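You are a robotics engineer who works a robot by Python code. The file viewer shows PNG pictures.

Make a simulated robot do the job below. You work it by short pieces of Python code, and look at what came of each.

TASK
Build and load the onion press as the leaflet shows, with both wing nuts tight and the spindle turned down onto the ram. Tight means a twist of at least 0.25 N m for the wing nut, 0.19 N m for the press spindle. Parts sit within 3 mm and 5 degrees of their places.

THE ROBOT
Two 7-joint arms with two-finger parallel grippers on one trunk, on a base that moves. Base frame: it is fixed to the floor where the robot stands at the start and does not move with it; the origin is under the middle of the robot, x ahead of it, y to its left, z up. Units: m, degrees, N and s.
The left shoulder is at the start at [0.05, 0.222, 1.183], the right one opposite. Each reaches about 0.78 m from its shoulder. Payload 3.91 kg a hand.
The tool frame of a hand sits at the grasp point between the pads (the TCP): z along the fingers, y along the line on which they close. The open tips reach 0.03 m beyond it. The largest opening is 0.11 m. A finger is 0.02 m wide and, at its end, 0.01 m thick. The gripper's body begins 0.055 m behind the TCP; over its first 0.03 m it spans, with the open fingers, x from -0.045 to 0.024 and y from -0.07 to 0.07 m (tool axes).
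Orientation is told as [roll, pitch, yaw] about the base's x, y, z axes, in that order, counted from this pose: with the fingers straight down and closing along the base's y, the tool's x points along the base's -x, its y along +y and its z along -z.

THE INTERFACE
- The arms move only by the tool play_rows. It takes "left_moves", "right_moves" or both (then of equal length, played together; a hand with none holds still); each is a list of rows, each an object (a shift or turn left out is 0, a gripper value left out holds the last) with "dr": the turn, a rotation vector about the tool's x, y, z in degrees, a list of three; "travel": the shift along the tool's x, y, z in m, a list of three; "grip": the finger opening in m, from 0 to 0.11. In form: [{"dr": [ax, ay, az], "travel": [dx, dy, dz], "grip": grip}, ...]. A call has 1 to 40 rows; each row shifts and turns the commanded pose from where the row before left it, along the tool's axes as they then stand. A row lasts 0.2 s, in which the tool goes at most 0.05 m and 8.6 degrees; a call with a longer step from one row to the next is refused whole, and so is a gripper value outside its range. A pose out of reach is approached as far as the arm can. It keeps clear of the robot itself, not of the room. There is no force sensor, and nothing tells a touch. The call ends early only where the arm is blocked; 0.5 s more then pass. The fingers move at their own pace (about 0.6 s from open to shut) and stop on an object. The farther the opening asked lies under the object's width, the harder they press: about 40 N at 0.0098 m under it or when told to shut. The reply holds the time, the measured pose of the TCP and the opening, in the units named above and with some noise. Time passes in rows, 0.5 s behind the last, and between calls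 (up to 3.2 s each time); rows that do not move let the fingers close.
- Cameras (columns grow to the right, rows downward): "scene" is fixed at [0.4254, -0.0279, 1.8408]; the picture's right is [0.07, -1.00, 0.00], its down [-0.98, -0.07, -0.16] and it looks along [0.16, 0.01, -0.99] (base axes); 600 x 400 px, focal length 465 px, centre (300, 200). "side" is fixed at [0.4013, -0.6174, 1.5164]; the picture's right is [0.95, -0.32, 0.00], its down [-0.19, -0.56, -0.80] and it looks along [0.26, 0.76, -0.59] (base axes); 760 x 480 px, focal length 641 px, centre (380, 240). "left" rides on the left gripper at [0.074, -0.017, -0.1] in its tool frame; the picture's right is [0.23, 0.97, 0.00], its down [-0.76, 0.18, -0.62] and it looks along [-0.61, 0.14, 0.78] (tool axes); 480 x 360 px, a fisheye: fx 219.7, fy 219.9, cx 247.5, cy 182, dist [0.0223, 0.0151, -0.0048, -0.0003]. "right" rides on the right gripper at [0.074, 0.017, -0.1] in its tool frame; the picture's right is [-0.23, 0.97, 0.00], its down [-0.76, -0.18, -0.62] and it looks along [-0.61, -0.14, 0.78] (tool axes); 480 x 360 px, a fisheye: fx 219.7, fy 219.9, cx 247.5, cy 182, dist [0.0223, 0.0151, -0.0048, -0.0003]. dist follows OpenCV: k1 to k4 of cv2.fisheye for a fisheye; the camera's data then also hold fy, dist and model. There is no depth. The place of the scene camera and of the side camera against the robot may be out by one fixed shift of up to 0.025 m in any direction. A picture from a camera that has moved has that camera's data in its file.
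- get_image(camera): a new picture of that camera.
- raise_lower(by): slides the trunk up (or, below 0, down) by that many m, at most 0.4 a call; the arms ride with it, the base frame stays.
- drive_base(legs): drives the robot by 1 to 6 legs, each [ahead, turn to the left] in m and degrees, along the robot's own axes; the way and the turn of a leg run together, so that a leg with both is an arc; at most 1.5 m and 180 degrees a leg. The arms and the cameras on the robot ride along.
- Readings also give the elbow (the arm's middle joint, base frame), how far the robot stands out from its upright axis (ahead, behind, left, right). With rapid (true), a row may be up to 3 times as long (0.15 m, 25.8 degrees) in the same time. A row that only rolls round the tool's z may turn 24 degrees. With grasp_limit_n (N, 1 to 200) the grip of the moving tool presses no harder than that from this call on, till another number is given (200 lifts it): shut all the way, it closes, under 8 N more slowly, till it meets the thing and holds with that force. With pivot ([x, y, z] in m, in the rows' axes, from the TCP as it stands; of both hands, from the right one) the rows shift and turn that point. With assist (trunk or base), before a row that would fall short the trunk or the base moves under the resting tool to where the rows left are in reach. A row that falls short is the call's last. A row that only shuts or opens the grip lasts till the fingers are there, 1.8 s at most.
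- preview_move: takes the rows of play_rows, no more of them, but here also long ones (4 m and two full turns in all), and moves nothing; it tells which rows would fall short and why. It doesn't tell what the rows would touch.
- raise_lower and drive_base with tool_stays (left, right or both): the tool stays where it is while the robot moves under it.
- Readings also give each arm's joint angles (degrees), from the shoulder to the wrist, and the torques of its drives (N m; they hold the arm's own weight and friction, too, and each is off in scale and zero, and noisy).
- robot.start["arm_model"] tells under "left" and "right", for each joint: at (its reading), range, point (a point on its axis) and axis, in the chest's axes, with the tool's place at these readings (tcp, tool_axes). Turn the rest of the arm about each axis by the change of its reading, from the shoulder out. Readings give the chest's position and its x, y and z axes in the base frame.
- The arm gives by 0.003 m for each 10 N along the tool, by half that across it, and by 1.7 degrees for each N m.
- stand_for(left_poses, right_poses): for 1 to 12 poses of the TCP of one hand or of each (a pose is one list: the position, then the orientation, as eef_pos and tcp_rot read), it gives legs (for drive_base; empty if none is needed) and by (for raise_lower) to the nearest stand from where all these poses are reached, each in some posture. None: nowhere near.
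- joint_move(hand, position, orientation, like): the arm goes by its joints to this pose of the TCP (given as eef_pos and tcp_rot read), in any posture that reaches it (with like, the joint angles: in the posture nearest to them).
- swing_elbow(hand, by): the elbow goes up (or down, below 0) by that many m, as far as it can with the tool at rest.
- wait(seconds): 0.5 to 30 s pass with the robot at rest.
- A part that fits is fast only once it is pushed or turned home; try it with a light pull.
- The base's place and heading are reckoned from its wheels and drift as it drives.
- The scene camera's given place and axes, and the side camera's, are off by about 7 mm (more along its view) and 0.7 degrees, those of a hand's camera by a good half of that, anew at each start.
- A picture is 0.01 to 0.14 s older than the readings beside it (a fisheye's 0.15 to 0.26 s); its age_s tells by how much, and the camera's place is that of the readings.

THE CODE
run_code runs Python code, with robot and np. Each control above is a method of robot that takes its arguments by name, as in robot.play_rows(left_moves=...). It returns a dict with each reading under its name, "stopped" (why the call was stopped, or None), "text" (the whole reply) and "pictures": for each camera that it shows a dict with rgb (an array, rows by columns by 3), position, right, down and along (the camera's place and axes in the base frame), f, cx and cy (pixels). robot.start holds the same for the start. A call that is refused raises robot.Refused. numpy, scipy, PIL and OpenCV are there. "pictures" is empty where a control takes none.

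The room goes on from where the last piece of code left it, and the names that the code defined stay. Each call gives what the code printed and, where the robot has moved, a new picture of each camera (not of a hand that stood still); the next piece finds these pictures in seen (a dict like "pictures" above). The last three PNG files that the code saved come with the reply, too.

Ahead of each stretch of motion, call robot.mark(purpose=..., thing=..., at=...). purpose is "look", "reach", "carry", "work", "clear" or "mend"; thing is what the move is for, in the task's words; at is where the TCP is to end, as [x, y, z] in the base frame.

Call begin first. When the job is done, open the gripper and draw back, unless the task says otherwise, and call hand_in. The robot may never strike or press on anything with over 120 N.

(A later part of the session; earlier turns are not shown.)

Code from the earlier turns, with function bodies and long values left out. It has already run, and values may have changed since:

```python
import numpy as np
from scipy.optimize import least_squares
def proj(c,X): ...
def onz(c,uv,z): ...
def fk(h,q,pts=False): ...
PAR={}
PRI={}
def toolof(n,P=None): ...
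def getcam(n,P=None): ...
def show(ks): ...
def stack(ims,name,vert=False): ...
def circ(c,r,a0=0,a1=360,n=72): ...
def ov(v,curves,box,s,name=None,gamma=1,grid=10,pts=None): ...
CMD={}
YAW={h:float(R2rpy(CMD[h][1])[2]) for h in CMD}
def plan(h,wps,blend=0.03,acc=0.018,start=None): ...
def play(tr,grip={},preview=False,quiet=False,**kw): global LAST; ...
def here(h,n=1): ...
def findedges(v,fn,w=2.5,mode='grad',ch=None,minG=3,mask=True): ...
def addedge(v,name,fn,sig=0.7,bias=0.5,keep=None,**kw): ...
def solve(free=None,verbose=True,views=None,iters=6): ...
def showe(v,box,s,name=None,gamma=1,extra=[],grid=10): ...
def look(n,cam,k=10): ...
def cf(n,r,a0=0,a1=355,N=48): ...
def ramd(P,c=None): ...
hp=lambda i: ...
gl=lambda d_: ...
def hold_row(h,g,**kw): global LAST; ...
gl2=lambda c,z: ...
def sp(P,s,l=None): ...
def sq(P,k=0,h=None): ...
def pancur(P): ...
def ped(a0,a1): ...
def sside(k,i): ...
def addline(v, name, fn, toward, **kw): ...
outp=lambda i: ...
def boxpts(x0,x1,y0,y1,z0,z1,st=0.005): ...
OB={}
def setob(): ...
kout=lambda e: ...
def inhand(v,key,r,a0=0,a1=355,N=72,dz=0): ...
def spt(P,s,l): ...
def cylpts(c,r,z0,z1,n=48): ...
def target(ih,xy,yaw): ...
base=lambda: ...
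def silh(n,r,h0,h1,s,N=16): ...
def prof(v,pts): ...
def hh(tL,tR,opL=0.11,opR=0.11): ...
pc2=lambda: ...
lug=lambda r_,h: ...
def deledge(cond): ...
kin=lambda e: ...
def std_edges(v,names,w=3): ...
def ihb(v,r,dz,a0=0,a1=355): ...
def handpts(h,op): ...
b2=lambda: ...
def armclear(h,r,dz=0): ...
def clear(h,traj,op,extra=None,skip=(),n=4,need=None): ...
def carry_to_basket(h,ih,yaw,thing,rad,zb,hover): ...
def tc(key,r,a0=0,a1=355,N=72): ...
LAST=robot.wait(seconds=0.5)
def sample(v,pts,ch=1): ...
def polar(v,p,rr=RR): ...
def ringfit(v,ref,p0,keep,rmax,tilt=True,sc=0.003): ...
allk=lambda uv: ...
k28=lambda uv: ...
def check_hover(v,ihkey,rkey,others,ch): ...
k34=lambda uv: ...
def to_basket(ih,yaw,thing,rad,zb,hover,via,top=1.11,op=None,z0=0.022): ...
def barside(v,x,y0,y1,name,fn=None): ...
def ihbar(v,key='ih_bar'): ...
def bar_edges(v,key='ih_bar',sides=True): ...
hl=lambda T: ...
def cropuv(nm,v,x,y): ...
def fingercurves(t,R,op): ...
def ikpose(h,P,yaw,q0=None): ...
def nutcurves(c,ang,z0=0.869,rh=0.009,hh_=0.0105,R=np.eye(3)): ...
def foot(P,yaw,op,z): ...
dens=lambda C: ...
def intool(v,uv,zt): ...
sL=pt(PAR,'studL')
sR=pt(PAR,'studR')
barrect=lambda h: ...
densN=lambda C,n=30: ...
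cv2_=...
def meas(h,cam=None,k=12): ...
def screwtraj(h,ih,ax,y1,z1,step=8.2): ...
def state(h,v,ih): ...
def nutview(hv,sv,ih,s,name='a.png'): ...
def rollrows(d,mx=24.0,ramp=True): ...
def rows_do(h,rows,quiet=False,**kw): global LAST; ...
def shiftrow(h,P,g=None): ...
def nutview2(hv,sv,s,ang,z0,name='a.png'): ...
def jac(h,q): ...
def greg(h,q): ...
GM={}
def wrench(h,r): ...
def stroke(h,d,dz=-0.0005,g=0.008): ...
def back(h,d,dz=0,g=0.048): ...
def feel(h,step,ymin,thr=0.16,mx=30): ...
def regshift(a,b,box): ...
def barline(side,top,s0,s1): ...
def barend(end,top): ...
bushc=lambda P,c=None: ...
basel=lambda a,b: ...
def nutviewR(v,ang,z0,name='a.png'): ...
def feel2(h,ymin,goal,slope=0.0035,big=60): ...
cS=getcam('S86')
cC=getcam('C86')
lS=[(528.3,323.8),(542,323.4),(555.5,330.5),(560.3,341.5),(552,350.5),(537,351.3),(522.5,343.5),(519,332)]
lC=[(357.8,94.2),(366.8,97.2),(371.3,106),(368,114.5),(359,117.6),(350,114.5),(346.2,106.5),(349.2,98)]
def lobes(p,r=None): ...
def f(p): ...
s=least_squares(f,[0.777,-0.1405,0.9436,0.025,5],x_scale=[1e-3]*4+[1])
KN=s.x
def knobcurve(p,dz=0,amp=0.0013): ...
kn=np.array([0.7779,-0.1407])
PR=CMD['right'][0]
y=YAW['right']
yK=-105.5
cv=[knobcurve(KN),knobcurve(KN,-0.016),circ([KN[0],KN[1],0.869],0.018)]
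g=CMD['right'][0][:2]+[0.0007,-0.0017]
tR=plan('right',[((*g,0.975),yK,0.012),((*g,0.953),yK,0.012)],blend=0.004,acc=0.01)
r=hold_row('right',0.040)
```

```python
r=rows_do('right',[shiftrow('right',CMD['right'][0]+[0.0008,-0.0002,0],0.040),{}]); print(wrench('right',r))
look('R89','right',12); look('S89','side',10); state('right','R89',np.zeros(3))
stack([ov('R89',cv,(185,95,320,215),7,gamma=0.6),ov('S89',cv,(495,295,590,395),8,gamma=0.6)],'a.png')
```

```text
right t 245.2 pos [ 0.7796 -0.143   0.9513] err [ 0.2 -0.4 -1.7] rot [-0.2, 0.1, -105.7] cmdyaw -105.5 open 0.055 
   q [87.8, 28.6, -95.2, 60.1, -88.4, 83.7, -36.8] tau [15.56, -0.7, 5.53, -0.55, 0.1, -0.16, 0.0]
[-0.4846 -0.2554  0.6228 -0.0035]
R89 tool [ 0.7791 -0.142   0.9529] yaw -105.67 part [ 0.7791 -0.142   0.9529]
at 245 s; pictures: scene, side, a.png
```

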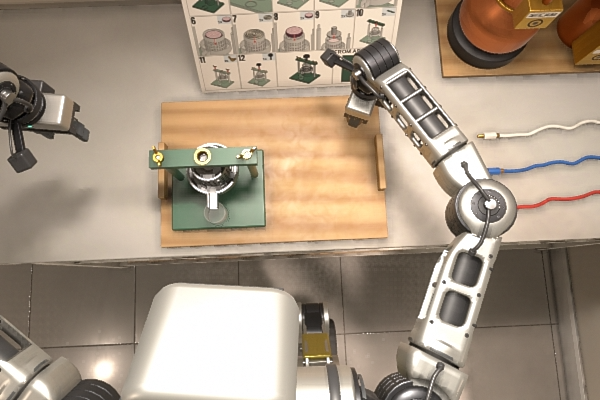

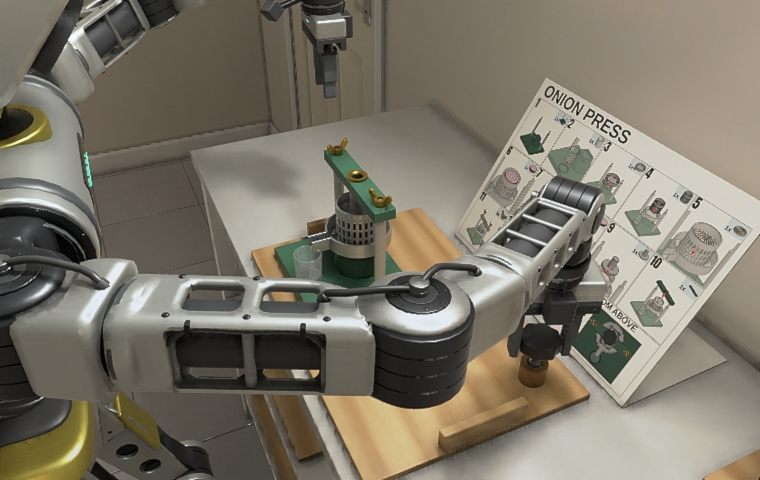

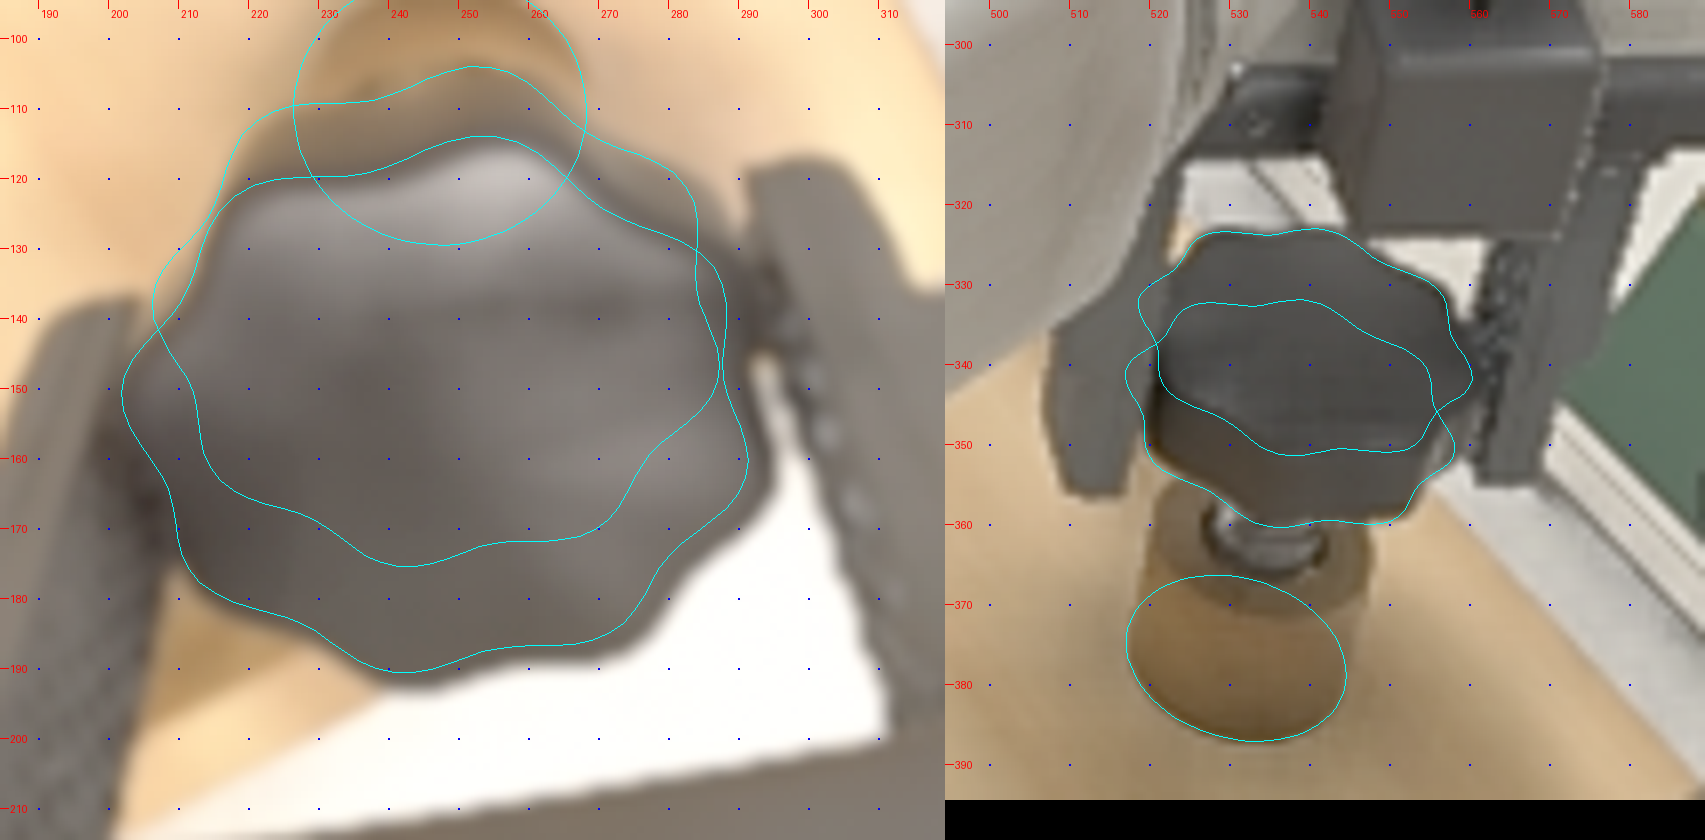

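```python
robot.mark(purpose='carry',thing='press spindle',at=[0.624,0.1426,1.125])
g=CMD['right'][0][:2]+[-0.0007,0.0003]
tR=plan('right',[((*g,0.96),yK,0.01),((*g,0.992),yK,0.014),((*g,1.03),yK,0.03)],blend=0.004,acc=0.012)
r=play({'right':np.vstack([tR,tR[-1:]])}); print(wrench('right',r))
look('R90','right',12); look('S90','side',16); look('C90','scene',8); state('right','R90',np.zeros(3))
t_,R_=toolof('R90')
def spcurves(t,R,ih,L=0.074,ph=None):
    return [t+circ(ih+np.array([0,0,dz]),rr)@R.T for dz,rr in((0,0.026),(0.016,0.026),(0.03,0.008),(L,0.008))]
ihS=np.array([0,0,0.009]); cv=spcurves(t_,R_,ihS)+[circ([KN[0],KN[1],0.869],0.018),circ([KN[0],KN[1],0.9],0.018)]
stack([ov('R90',cv,(185,80,320,215),6,gamma=0.6),ov('S90',cv,(505,265,590,395),7,gamma=0.6),ov('S90',[],(505,265,590,395),7,gamma=0.6)],'a.png')
```

```text
right t 246.8 pos [ 0.7789 -0.1425  1.0285] err [ 0.2 -0.2 -1.5] rot [-0.1, 0.1, -105.7] cmdyaw -105.5 open 0.055 
   q [95.5, 28.9, -94.3, 60.7, -84.9, 90.9, -36.7] tau [16.39, -1.3, 5.5, -1.23, 0.15, -0.04, -0.09]
[ 0.1117  0.0048 -0.7803 -0.0885]
R90 tool [ 0.779  -0.1414  1.0294] yaw -105.69 part [ 0.779  -0.1414  1.0294]
at 247 s; pictures: scene, right, side, a.png
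```

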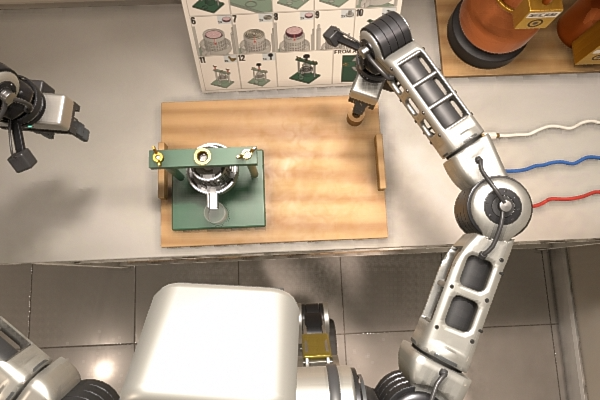

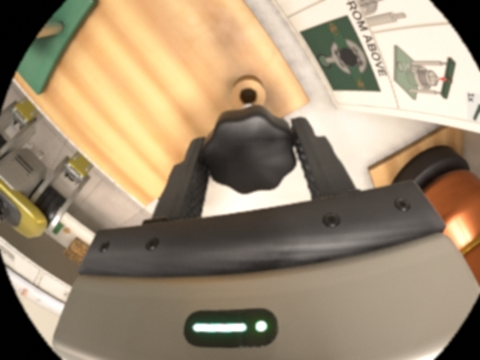

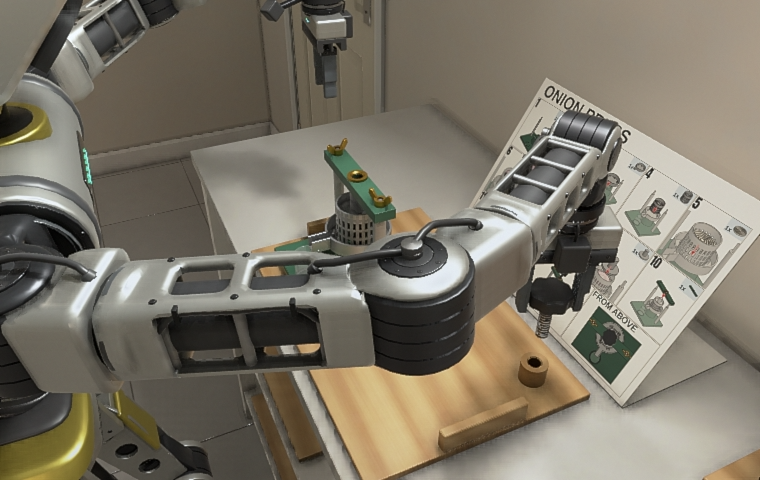

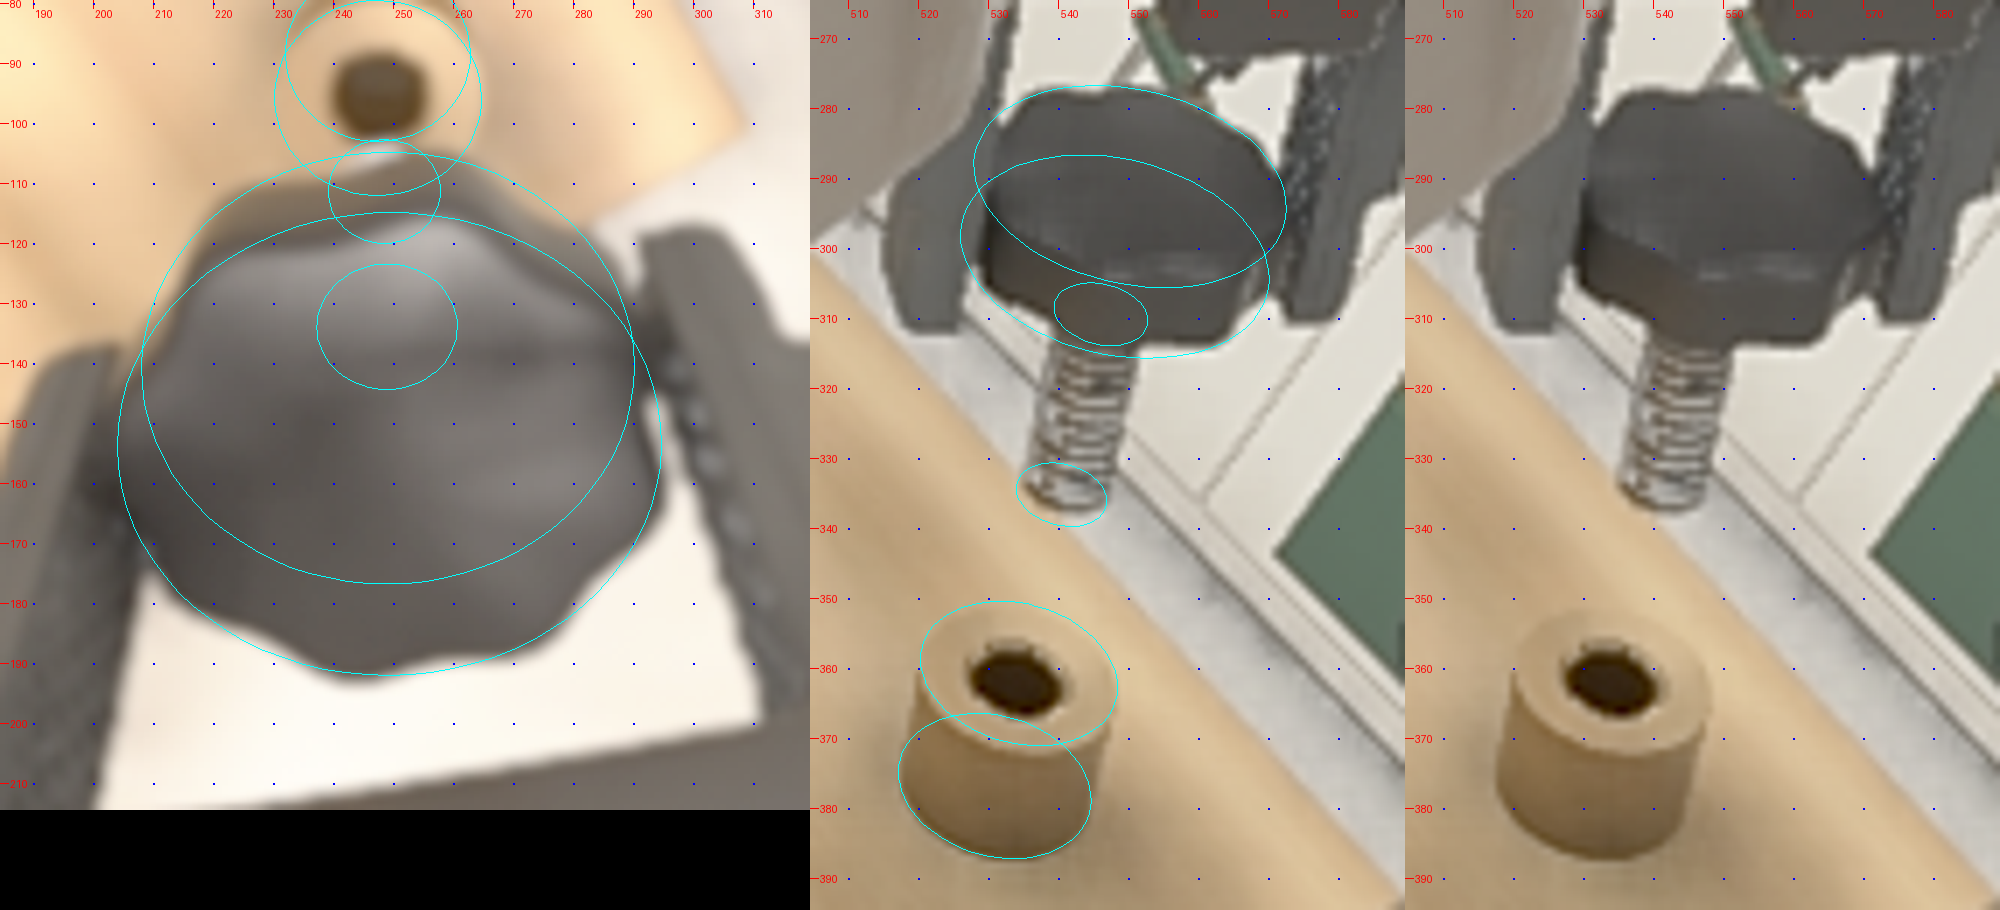

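```python
vs=['L74','L77','L78','L79','R84','R79','C87','S87']
for it in range(2):
    for v in vs:
        if v in('L74','L77','L78','R84') and it==0: PRI['v_'+v][1][:]=[.0005,.0005,.0005,.0012,.0012,.012]
        addedge(v,'bushc',bushc,mode='down',ch=[1,0,-1] if v not in('L74','R84') else [1,0,0],w=3.0,minG=6)
    solve(free=['bar2']+['v_'+v for v in vs],views=vs)
show(['bar2']); print([ (v,PAR['v_'+v].round(4).tolist()) for v in vs if v[0] in 'LR'])
bc=PAR['bar2'][:2].copy()
ihS=np.array([-0.0004,0.0003,0.009]); yS=48
xy=target(ihS,bc,yS); print(xy)
tR=plan('right',[((0.745,-0.04,1.125),-58,0.047),((0.69,0.10,1.15),-5,0.047),((*xy,1.15),36,0.047),((*xy,1.135),yS,0.02)],blend=[0.05,0.04,0.012])
sppts=np.vstack([cylpts(ihS,0.028,0.009,0.025),cylpts(ihS,0.008,0.025,0.05),cylpts(ihS,0.008,0.05,0.083)])
del OB['knob']
clear('right',tR,0.055,extra=sppts,n=6,need=0.004); hh(here('left'),tR,0.048,0.055); play({'right':tR},preview=True)
```

```text
rms 1.0 n 414 it 4
rms 1.1 n 460 it 5
bar2 [0.6233 0.1429 0.1133] +- [0.0002 0.0002 0.0094]
[('L74', [-0.0002, -0.0005, 0.0001, -0.0001, 0.0, -0.0113]), ('L77', [0.0005, 0.0, -0.0002, 0.0001, -0.0001, 0.022]), ('L78', [0.0003, -0.0, 0.0001, 0.0001, 0.0, 0.0139]), ('L79', [-0.0001, -0.0003, 0.0003, -0.0007, 0.0001, -0.0002]), ('R84', [0.0003, -0.0004, -0.0001, -0.0001, -0.0, -0.0114]), ('R79', [0.0001, 0.0006, 0.0001, 0.0009, -0.0009, -0.0108])]
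[0.6233 0.1424]
clearance [('bush', (0.0054, 22)), ('bar3', (0.0095, 22)), ('bar4', (0.0095, 22)), ('bar5', (0.0095, 22)), ('bar6', (0.0175, 22)), ('bar2', (0.018, 22))]
hand to hand [0.378 0.364 0.341 0.319 0.3   0.279 0.257 0.236 0.217 0.202 0.19  0.179 0.167 0.152 0.143 0.131 0.121 0.113 0.107 0.108 0.109 0.109 0.109]
23 rows: every row is in reach
at 247 s; pictures: scene, side
```

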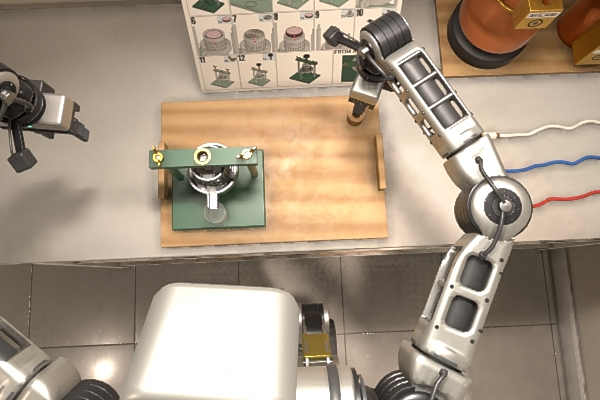

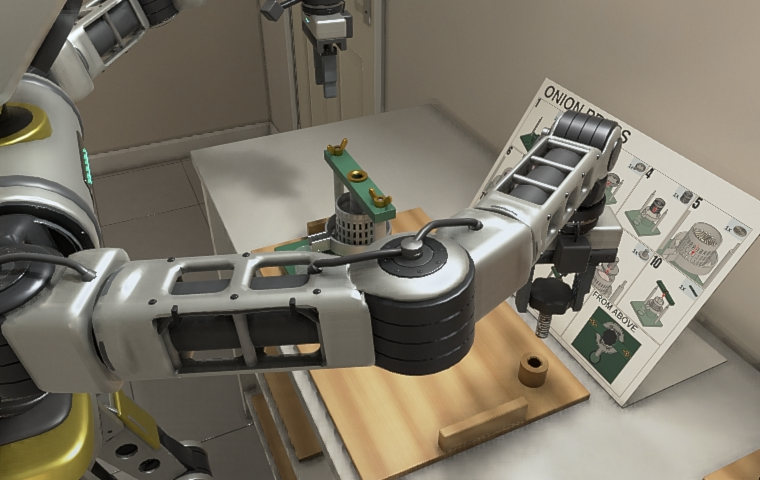

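```python
bc=np.array([0.6236,0.1430]); xy=target(ihS,bc,yS)
tR=plan('right',[((0.745,-0.04,1.125),-58,0.047),((0.69,0.10,1.15),-5,0.047),((*xy,1.15),40,0.047),((*xy,1.135),yS,0.016)],blend=[0.05,0.04,0.012])
r=play({'right':np.vstack([tR,tR[-1:]])}); print(wrench('right',r))
look('R91','right',12); look('L91','left',16); look('S91','side',10); look('C91','scene',8); state('right','R91',ihS)
t_,R_=toolof('R91'); B=np.r_[bc,1.0466]
cv=spcurves(t_,R_,ihS)+[circ(B,0.0152),circ(B,0.010),circ(sL+[0,0,0.002],0.0085),circ(sR+[0,0,0.002],0.0085)]
stack([ov('R91',cv+cv2_[:4],(150,50,350,215),5,gamma=0.6),ov('L91',cv,(0,55,75,130),11,gamma=0.6)],'a.png')
ov('L91',[],(0,55,75,130),11,'b.png',gamma=0.6)
```

```text
right t 251.9 pos [0.6224 0.1427 1.1354] err [-1.1553  0.198   0.4   ] rot [0.4, 0.0, 48.1] cmdyaw 48.0 open 0.055 
   q [103.6, -6.0, -81.6, 61.8, -80.9, 102.2, -152.3] tau [15.22, 1.65, 5.55, -1.09, 0.14, 0.01, -0.06]
[-0.0976  0.4181 -2.1867 -0.0587]
R91 tool [0.6223 0.1423 1.1354] yaw 48.1 part [0.6223 0.1428 1.1264]
at 252 s; pictures: scene, right, side, a.png, b.png
```

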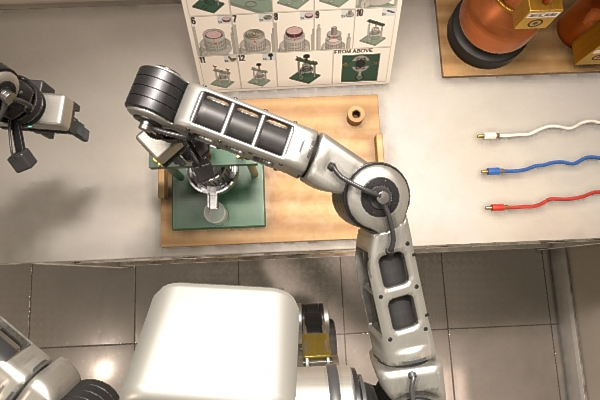

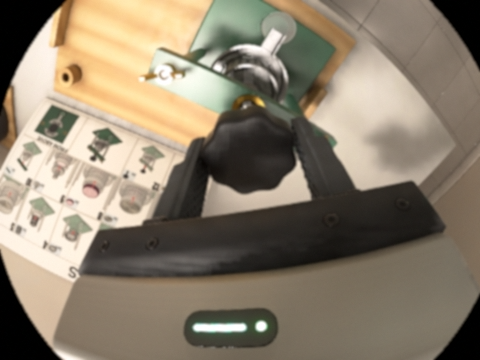

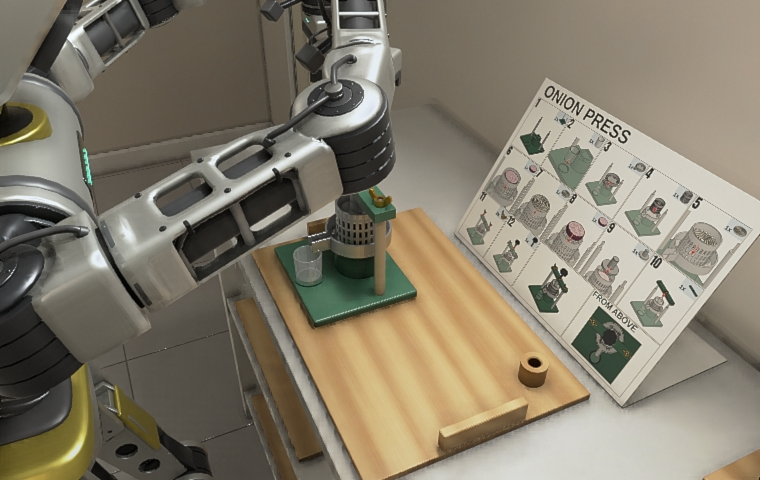

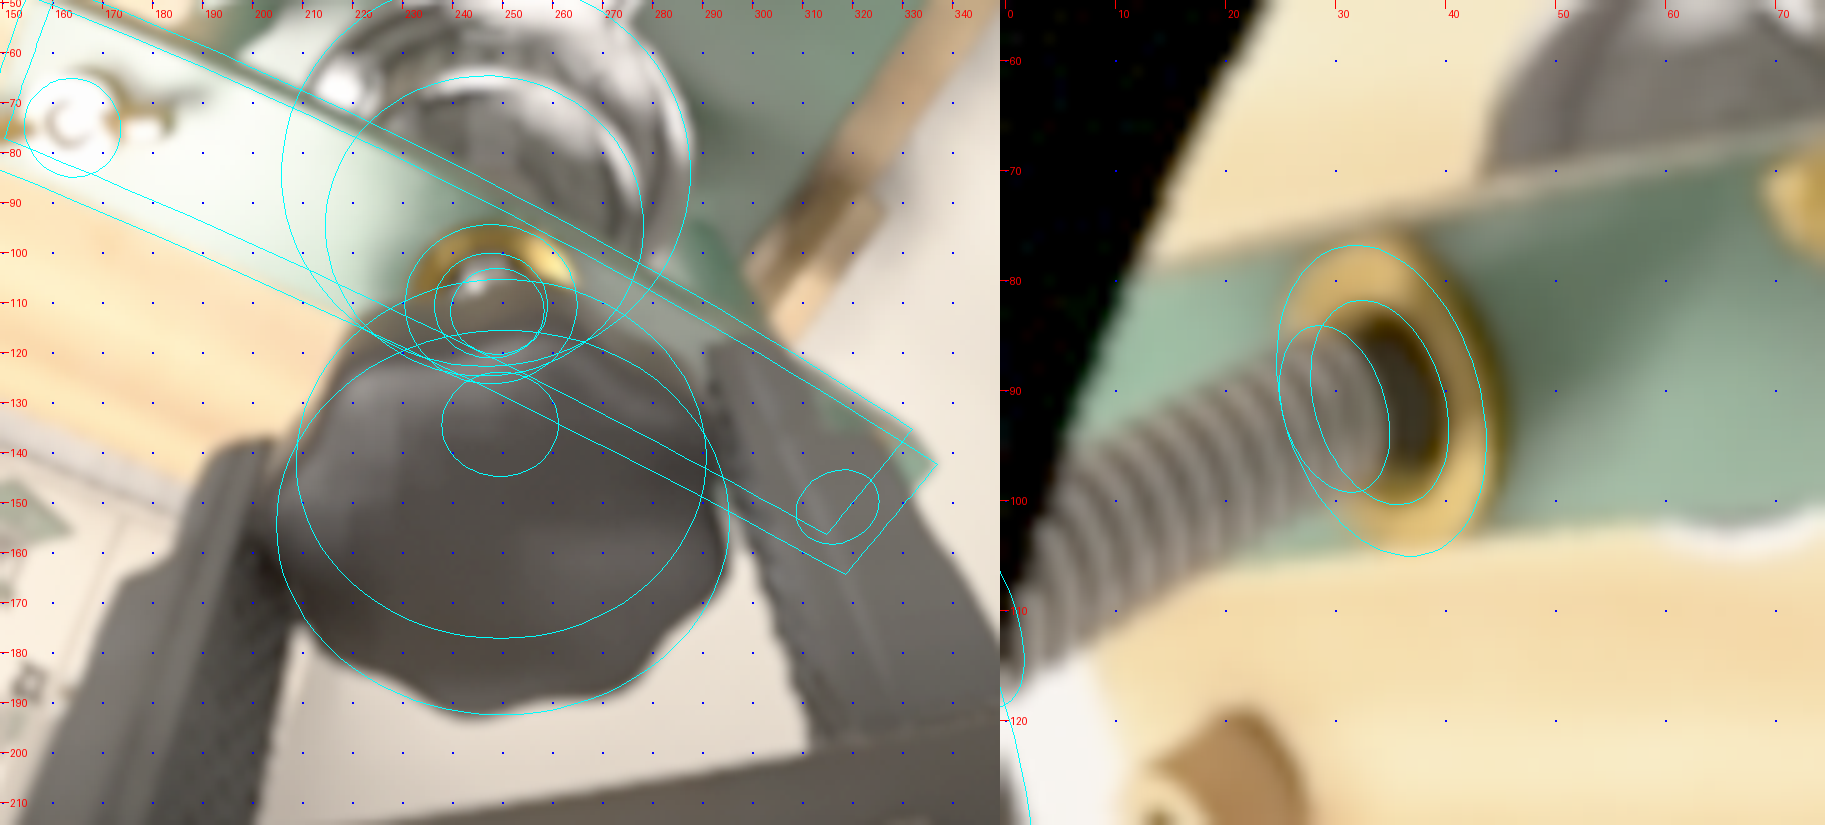

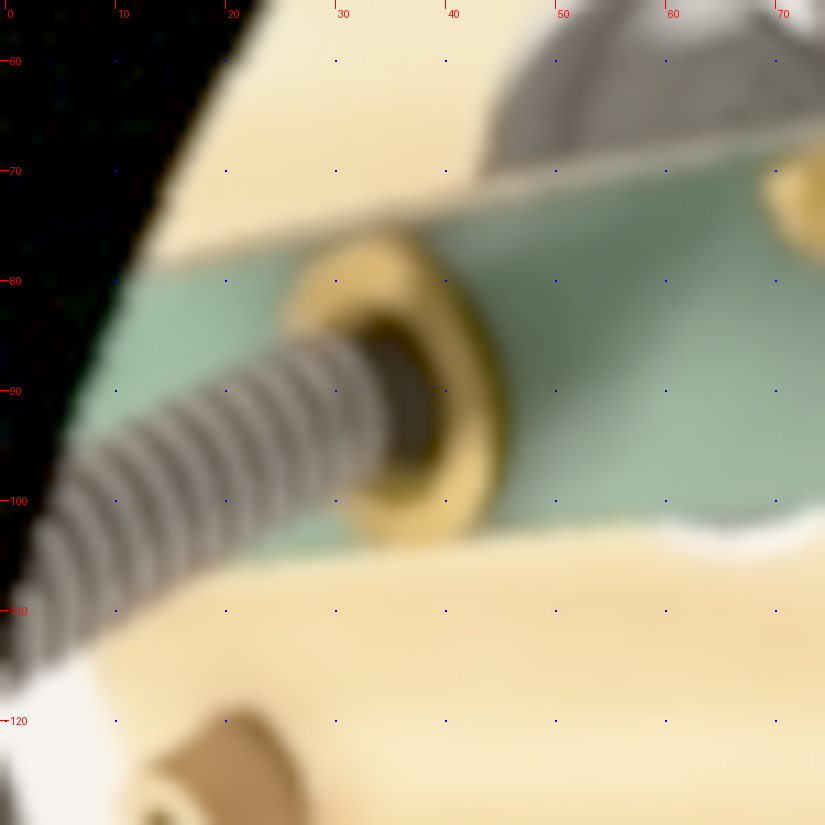

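```python
P=CMD['right'][0].copy(); P[0]+=0.0003
for z in(1.125,1.121,1.117,1.113):
    tR=plan('right',[((P[0],P[1],z),yS,0.003)],acc=0.004)
    r=play({'right':tR}); F=wrench('right',r); print(z,F.round(2))
    if F[2]>1.5: break
look('R92','right',12); look('L92','left',16); state('right','R92',ihS)
t_,R_=toolof('R92')
cv=spcurves(t_,R_,ihS)+[circ(B,0.0152),circ(B,0.010)]
stack([ov('R92',[],(200,80,300,130),8,gamma=0.6),ov('L92',cv,(0,55,75,130),8,gamma=0.6),ov('L92',[],(0,55,75,130),8,gamma=0.6)],'a.png')
```

```text
right t 252.9 pos [0.6241 0.1438 1.1257] err [0.2447 1.298  0.7   ] rot [0.2, -0.2, 48.0] cmdyaw 48.0 open 0.055 
   q [102.8, -5.7, -82.1, 62.8, -81.5, 101.3, -151.8] tau [13.39, 1.26, 4.44, 0.22, 0.63, 0.9, 0.03]
1.125 [3.81 4.26 1.83 0.03]
R92 tool [0.6241 0.1431 1.1263] yaw 48.01 part [0.6241 0.1436 1.1173]
at 253 s; pictures: scene, right, side, a.png
```

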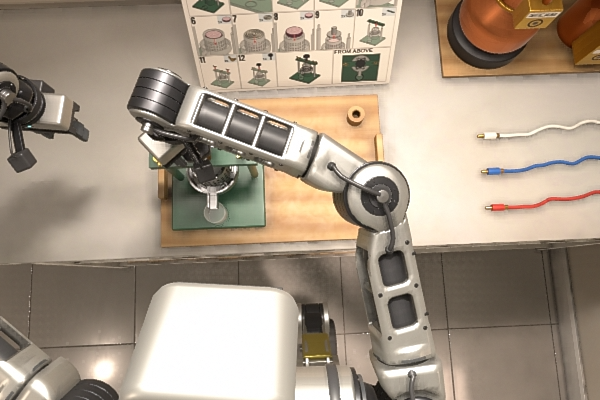

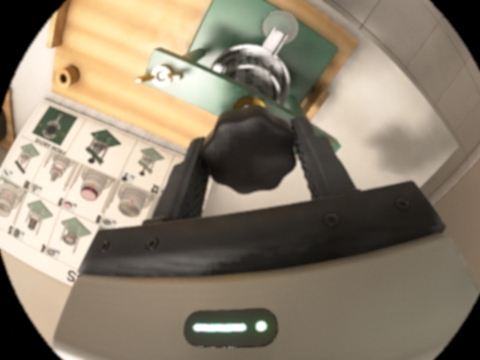

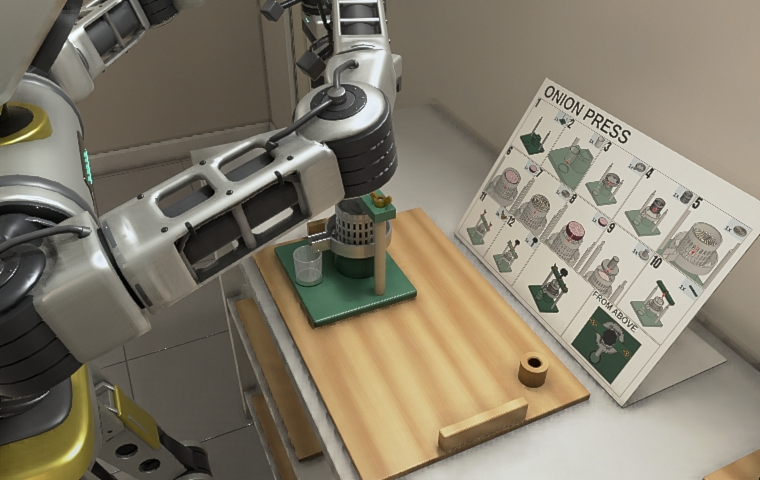

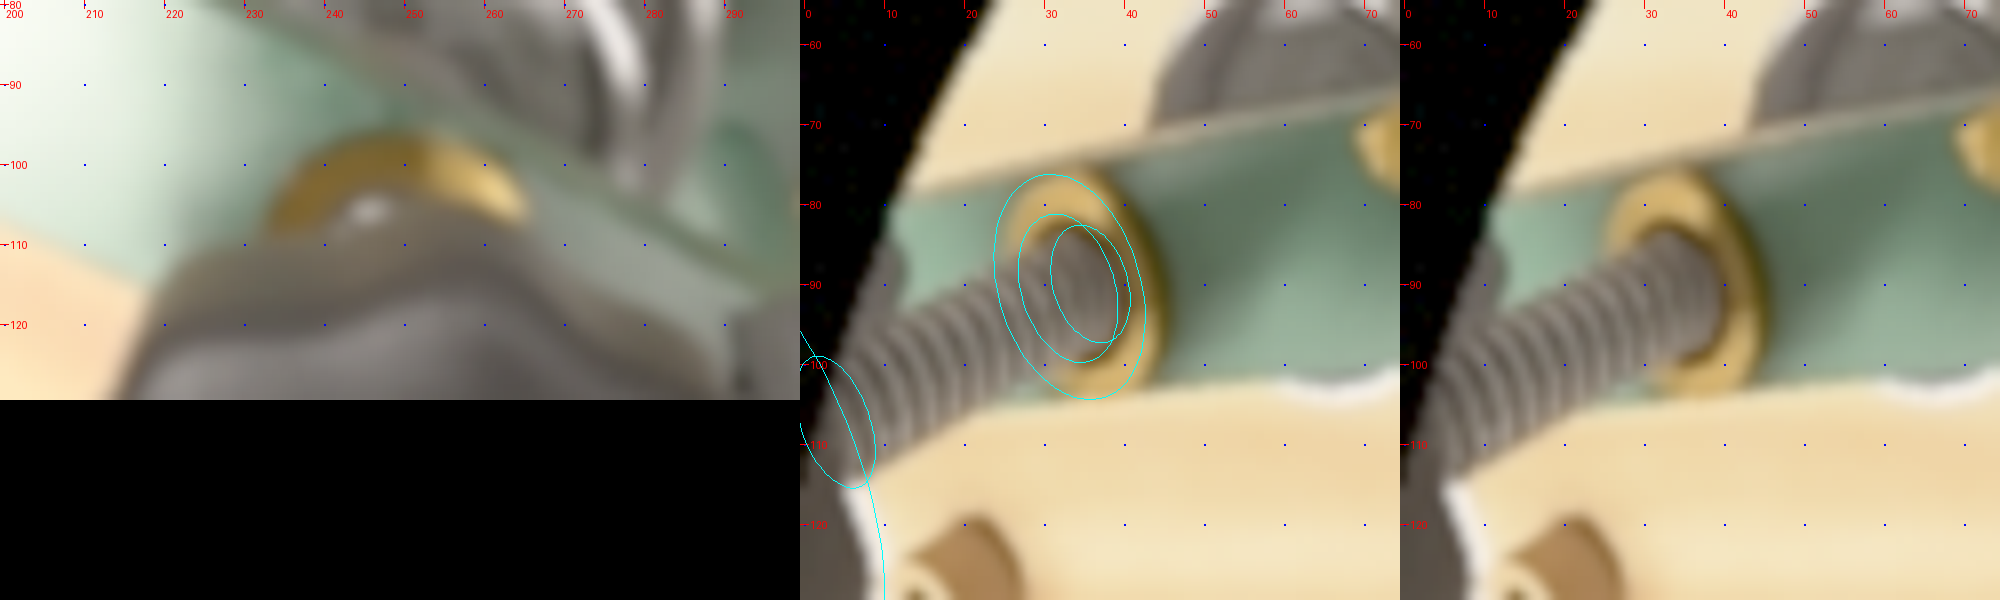

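```python
def wrench2(h,r,off=0.08):
    q=np.array(r[h+'_joint angles']); J,A,Pp,_=jac(h,q); P,R=fk(h,q); X=P+R[:,2]*off; J=np.array([np.cross(A[i],X-Pp[i]) for i in range(7)])
    res=np.array(r[h+'_joint torques'])-greg(h,q)@GM[h]; sg=np.array([.4,.4,.35,.35,.06,.06,.04])
    M=np.hstack([J,A[:,2:3]])/sg[:,None]; F=-np.linalg.lstsq(M,res/sg,rcond=None)[0]; return np.r_[np.array(r['chest axes']).T@F[:3],F[3]].round(2)
robot.mark(purpose='work',thing='press spindle',at=[0.624,0.143,1.102])
r=rows_do('right',[shiftrow('right',CMD['right'][0]+[0.0006,0.0008,-0.0012]),shiftrow('right',CMD['right'][0]+[0,0,-0.0013])]); print(wrench2('right',r))
assert wrench2('right',r)[2]>1
r=rows_do('right',rollrows(-135,12)); print(wrench2('right',r))
look('R93','right',12); look('L93','left',16); state('right','R93',ihS)
stack([ov('R93',[],(180,80,320,200),5,gamma=0.6),ov('L92',[],(0,55,75,130),8,gamma=0.6),ov('L93',[],(0,55,75,130),8,gamma=0.6)],'a.png')
```

```text
right t 253.4 pos [0.6241 0.1438 1.1257] err [-0.3553  0.498   3.2   ] rot [0.2, -0.3, 48.0] cmdyaw 48.0 open 0.055 
   q [102.7, -5.8, -82.1, 62.5, -81.5, 101.3, -152.0] tau [11.35, 0.84, 4.02, 0.49, 0.64, 0.34, 0.07]
[2.26 0.95 5.91 0.07]
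right t 256.4 pos [0.6241 0.1428 1.1248] err [-0.3553 -0.502   2.3   ] rot [0.2, -0.1, -86.7] cmdyaw -87.0 open 0.055 
   q [107.9, -5.6, -89.9, 62.3, -73.6, 96.8, -18.4] tau [13.19, 0.37, 5.19, -0.79, 0.26, -1.04, 0.01]
[-0.41 -3.58  3.03  0.  ]
R93 tool [0.6241 0.1434 1.1251] yaw -86.7 part [0.6245 0.143  1.1161]
at 256 s; pictures: scene, right, side, a.png
```

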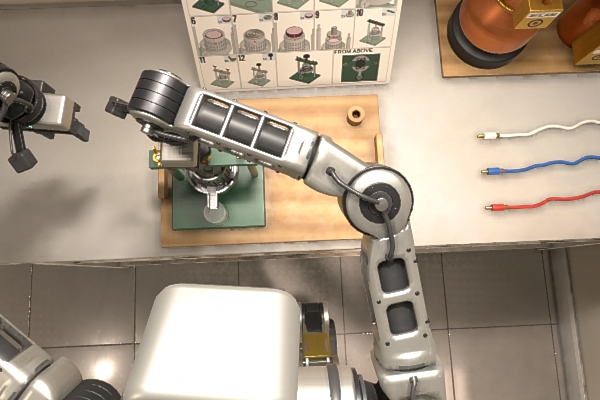

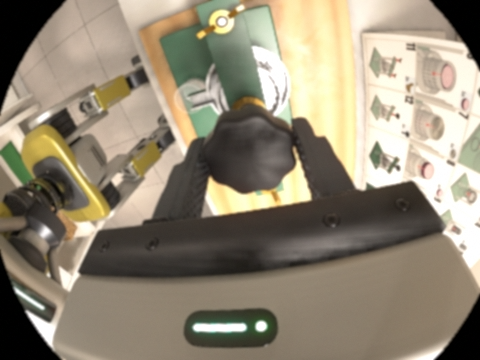

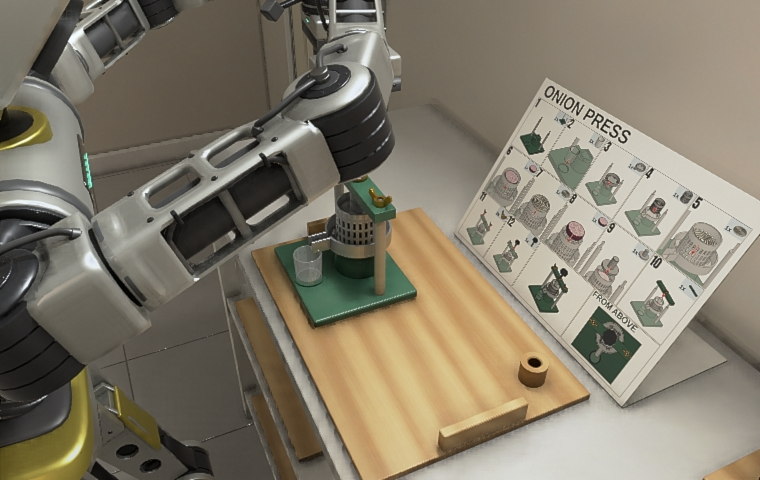

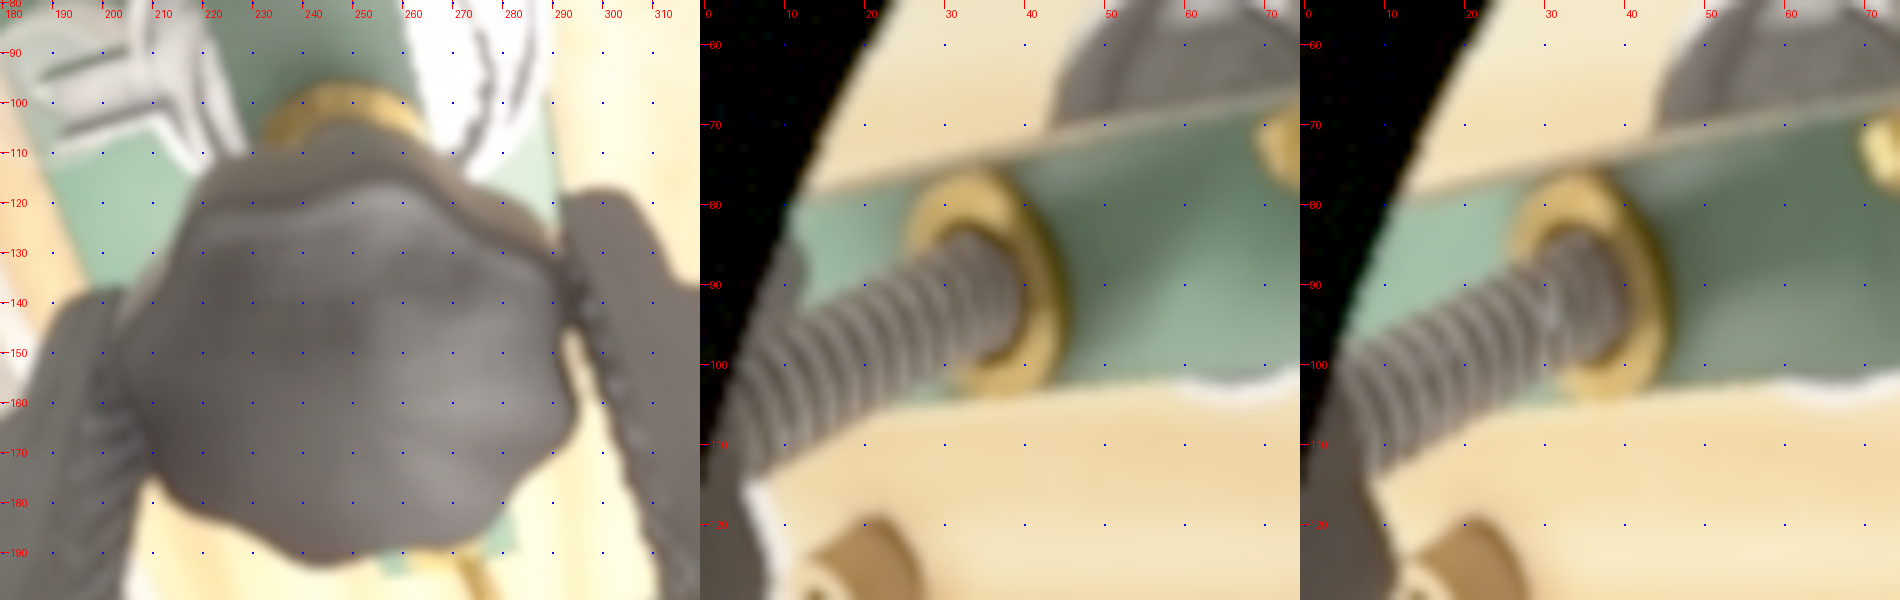

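```python
r=rows_do('right',[shiftrow('right',CMD['right'][0]+[-0.0002,-0.0003,-0.002])]+rollrows(-180,16)); print(wrench2('right',r))
look('R94','right',8); state('right','R94',ihS)
r=rows_do('right',[shiftrow('right',CMD['right'][0]+[0,0,0.003]),shiftrow('right',CMD['right'][0]+[0,0,0.003])]); print(wrench2('right',r))
look('R95','right',12); look('L95','left',16); state('right','R95',ihS)
stack([ov('R95',[],(180,80,320,200),5,gamma=0.6),ov('L93',[],(0,55,75,130),8,gamma=0.6),ov('L95',[],(0,55,75,130),8,gamma=0.6)],'a.png')
```

```text
right t 259.5 pos [0.6241 0.1443 1.1224] err [-0.1553  1.298   1.9   ] rot [0.2, 0.0, 93.2] cmdyaw -267.0 open 0.055 
   q [117.8, -7.1, -106.3, 62.2, -56.3, 87.0, 157.2] tau [12.43, 2.05, 3.71, -2.59, 0.31, 0.04, 0.08]
[0.72 0.08 3.04 0.08]
R94 tool [0.6242 0.1436 1.1231] yaw 93.23 part [0.6238 0.144  1.1141]
right t 260.0 pos [0.6242 0.1443 1.1225] err [-0.0553  1.298  -4.    ] rot [0.2, 0.0, 93.2] cmdyaw -267.0 open 0.055 
   q [117.9, -7.1, -106.3, 62.3, -56.2, 87.1, 157.3] tau [17.7, 4.77, 6.39, -4.13, 0.14, -0.05, 0.03]
[-0.03  0.04 -9.65  0.03]
R95 tool [0.6243 0.1437 1.1231] yaw 93.22 part [0.6239 0.144  1.1141]
at 260 s; pictures: scene, right, side, a.png
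```

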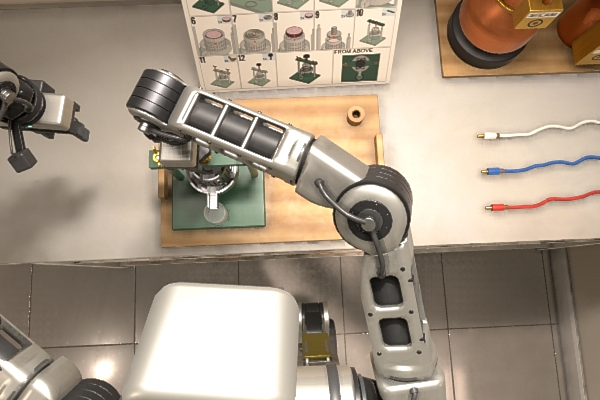

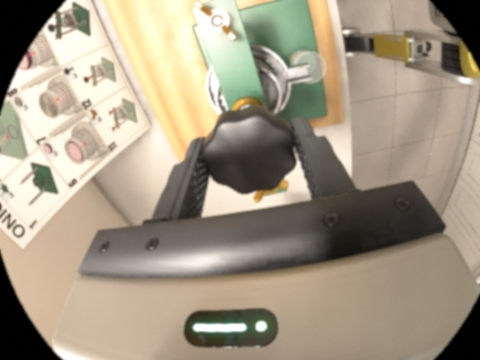

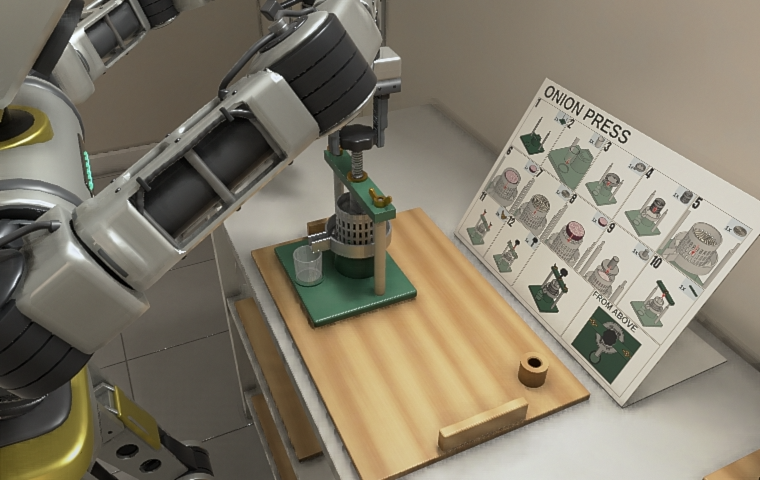

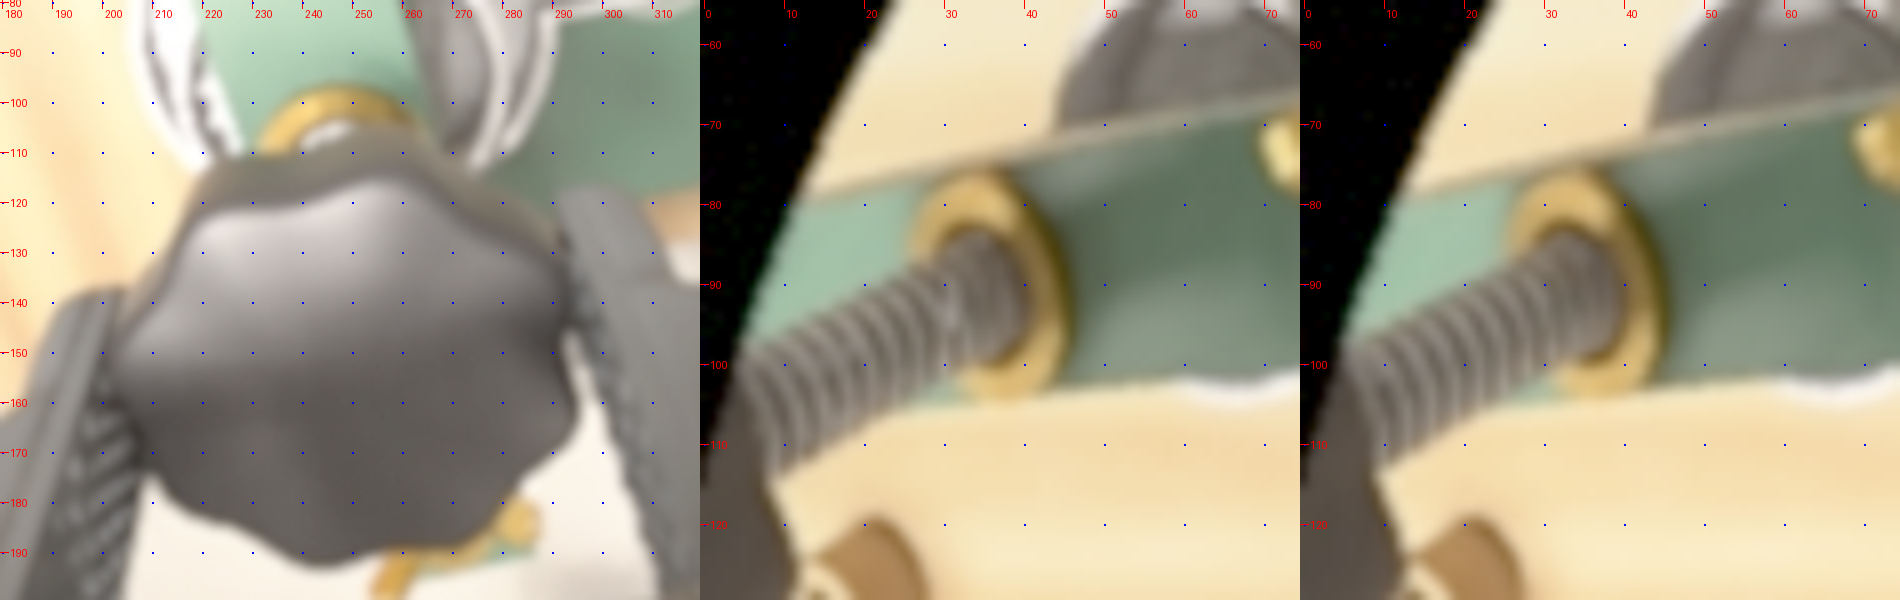

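```python
def sp_back(d,dz):
    r=rows_do('right',[shiftrow('right',CMD['right'][0]+[0,0,dz],0.070),{},{}]+rollrows(d),quiet=True); print('   back',r['right_eef_pos'],r['right_opening'],YAW['right'],wrench2('right',r)); return r
def sp_turn(d,dz):
    r=rows_do('right',[{'grip':0.044},shiftrow('right',CMD['right'][0]+[0,0,dz])]+rollrows(-d),quiet=True); F=wrench2('right',r); print('   turn',r['right_eef_pos'],r['right_opening'],YAW['right'],r['right_joint angles'],F,r['stopped']); return F
r=sp_back(315,-0.0046)
look('R96','right',8)
F=sp_turn(315,-0.0018)
look('R97','right',8); look('S97','side',12); state('right','R97',ihS)
stack([ov('R96',[],(180,80,320,200),5,gamma=0.6),ov('R97',[],(180,80,320,200),5,gamma=0.6),ov('S97',[],(320,110,400,230),5,gamma=0.6)],'a.png')
```

```text
back [0.6239, 0.144, 1.122] 0.0701 48.0 [-0.02  0.32  0.31 -0.02]
   turn [0.6237, 0.1434, 1.1183] 0.0549 -267.0 [117.3, -6.8, -105.8, 62.8, -57.3, 86.9, 157.9] [-0.26  0.34 -6.15 -0.03] None
R97 tool [0.6239 0.1429 1.1194] yaw 93.06 part [0.6235 0.1433 1.1104]
at 269 s; pictures: scene, right, side, a.png
```

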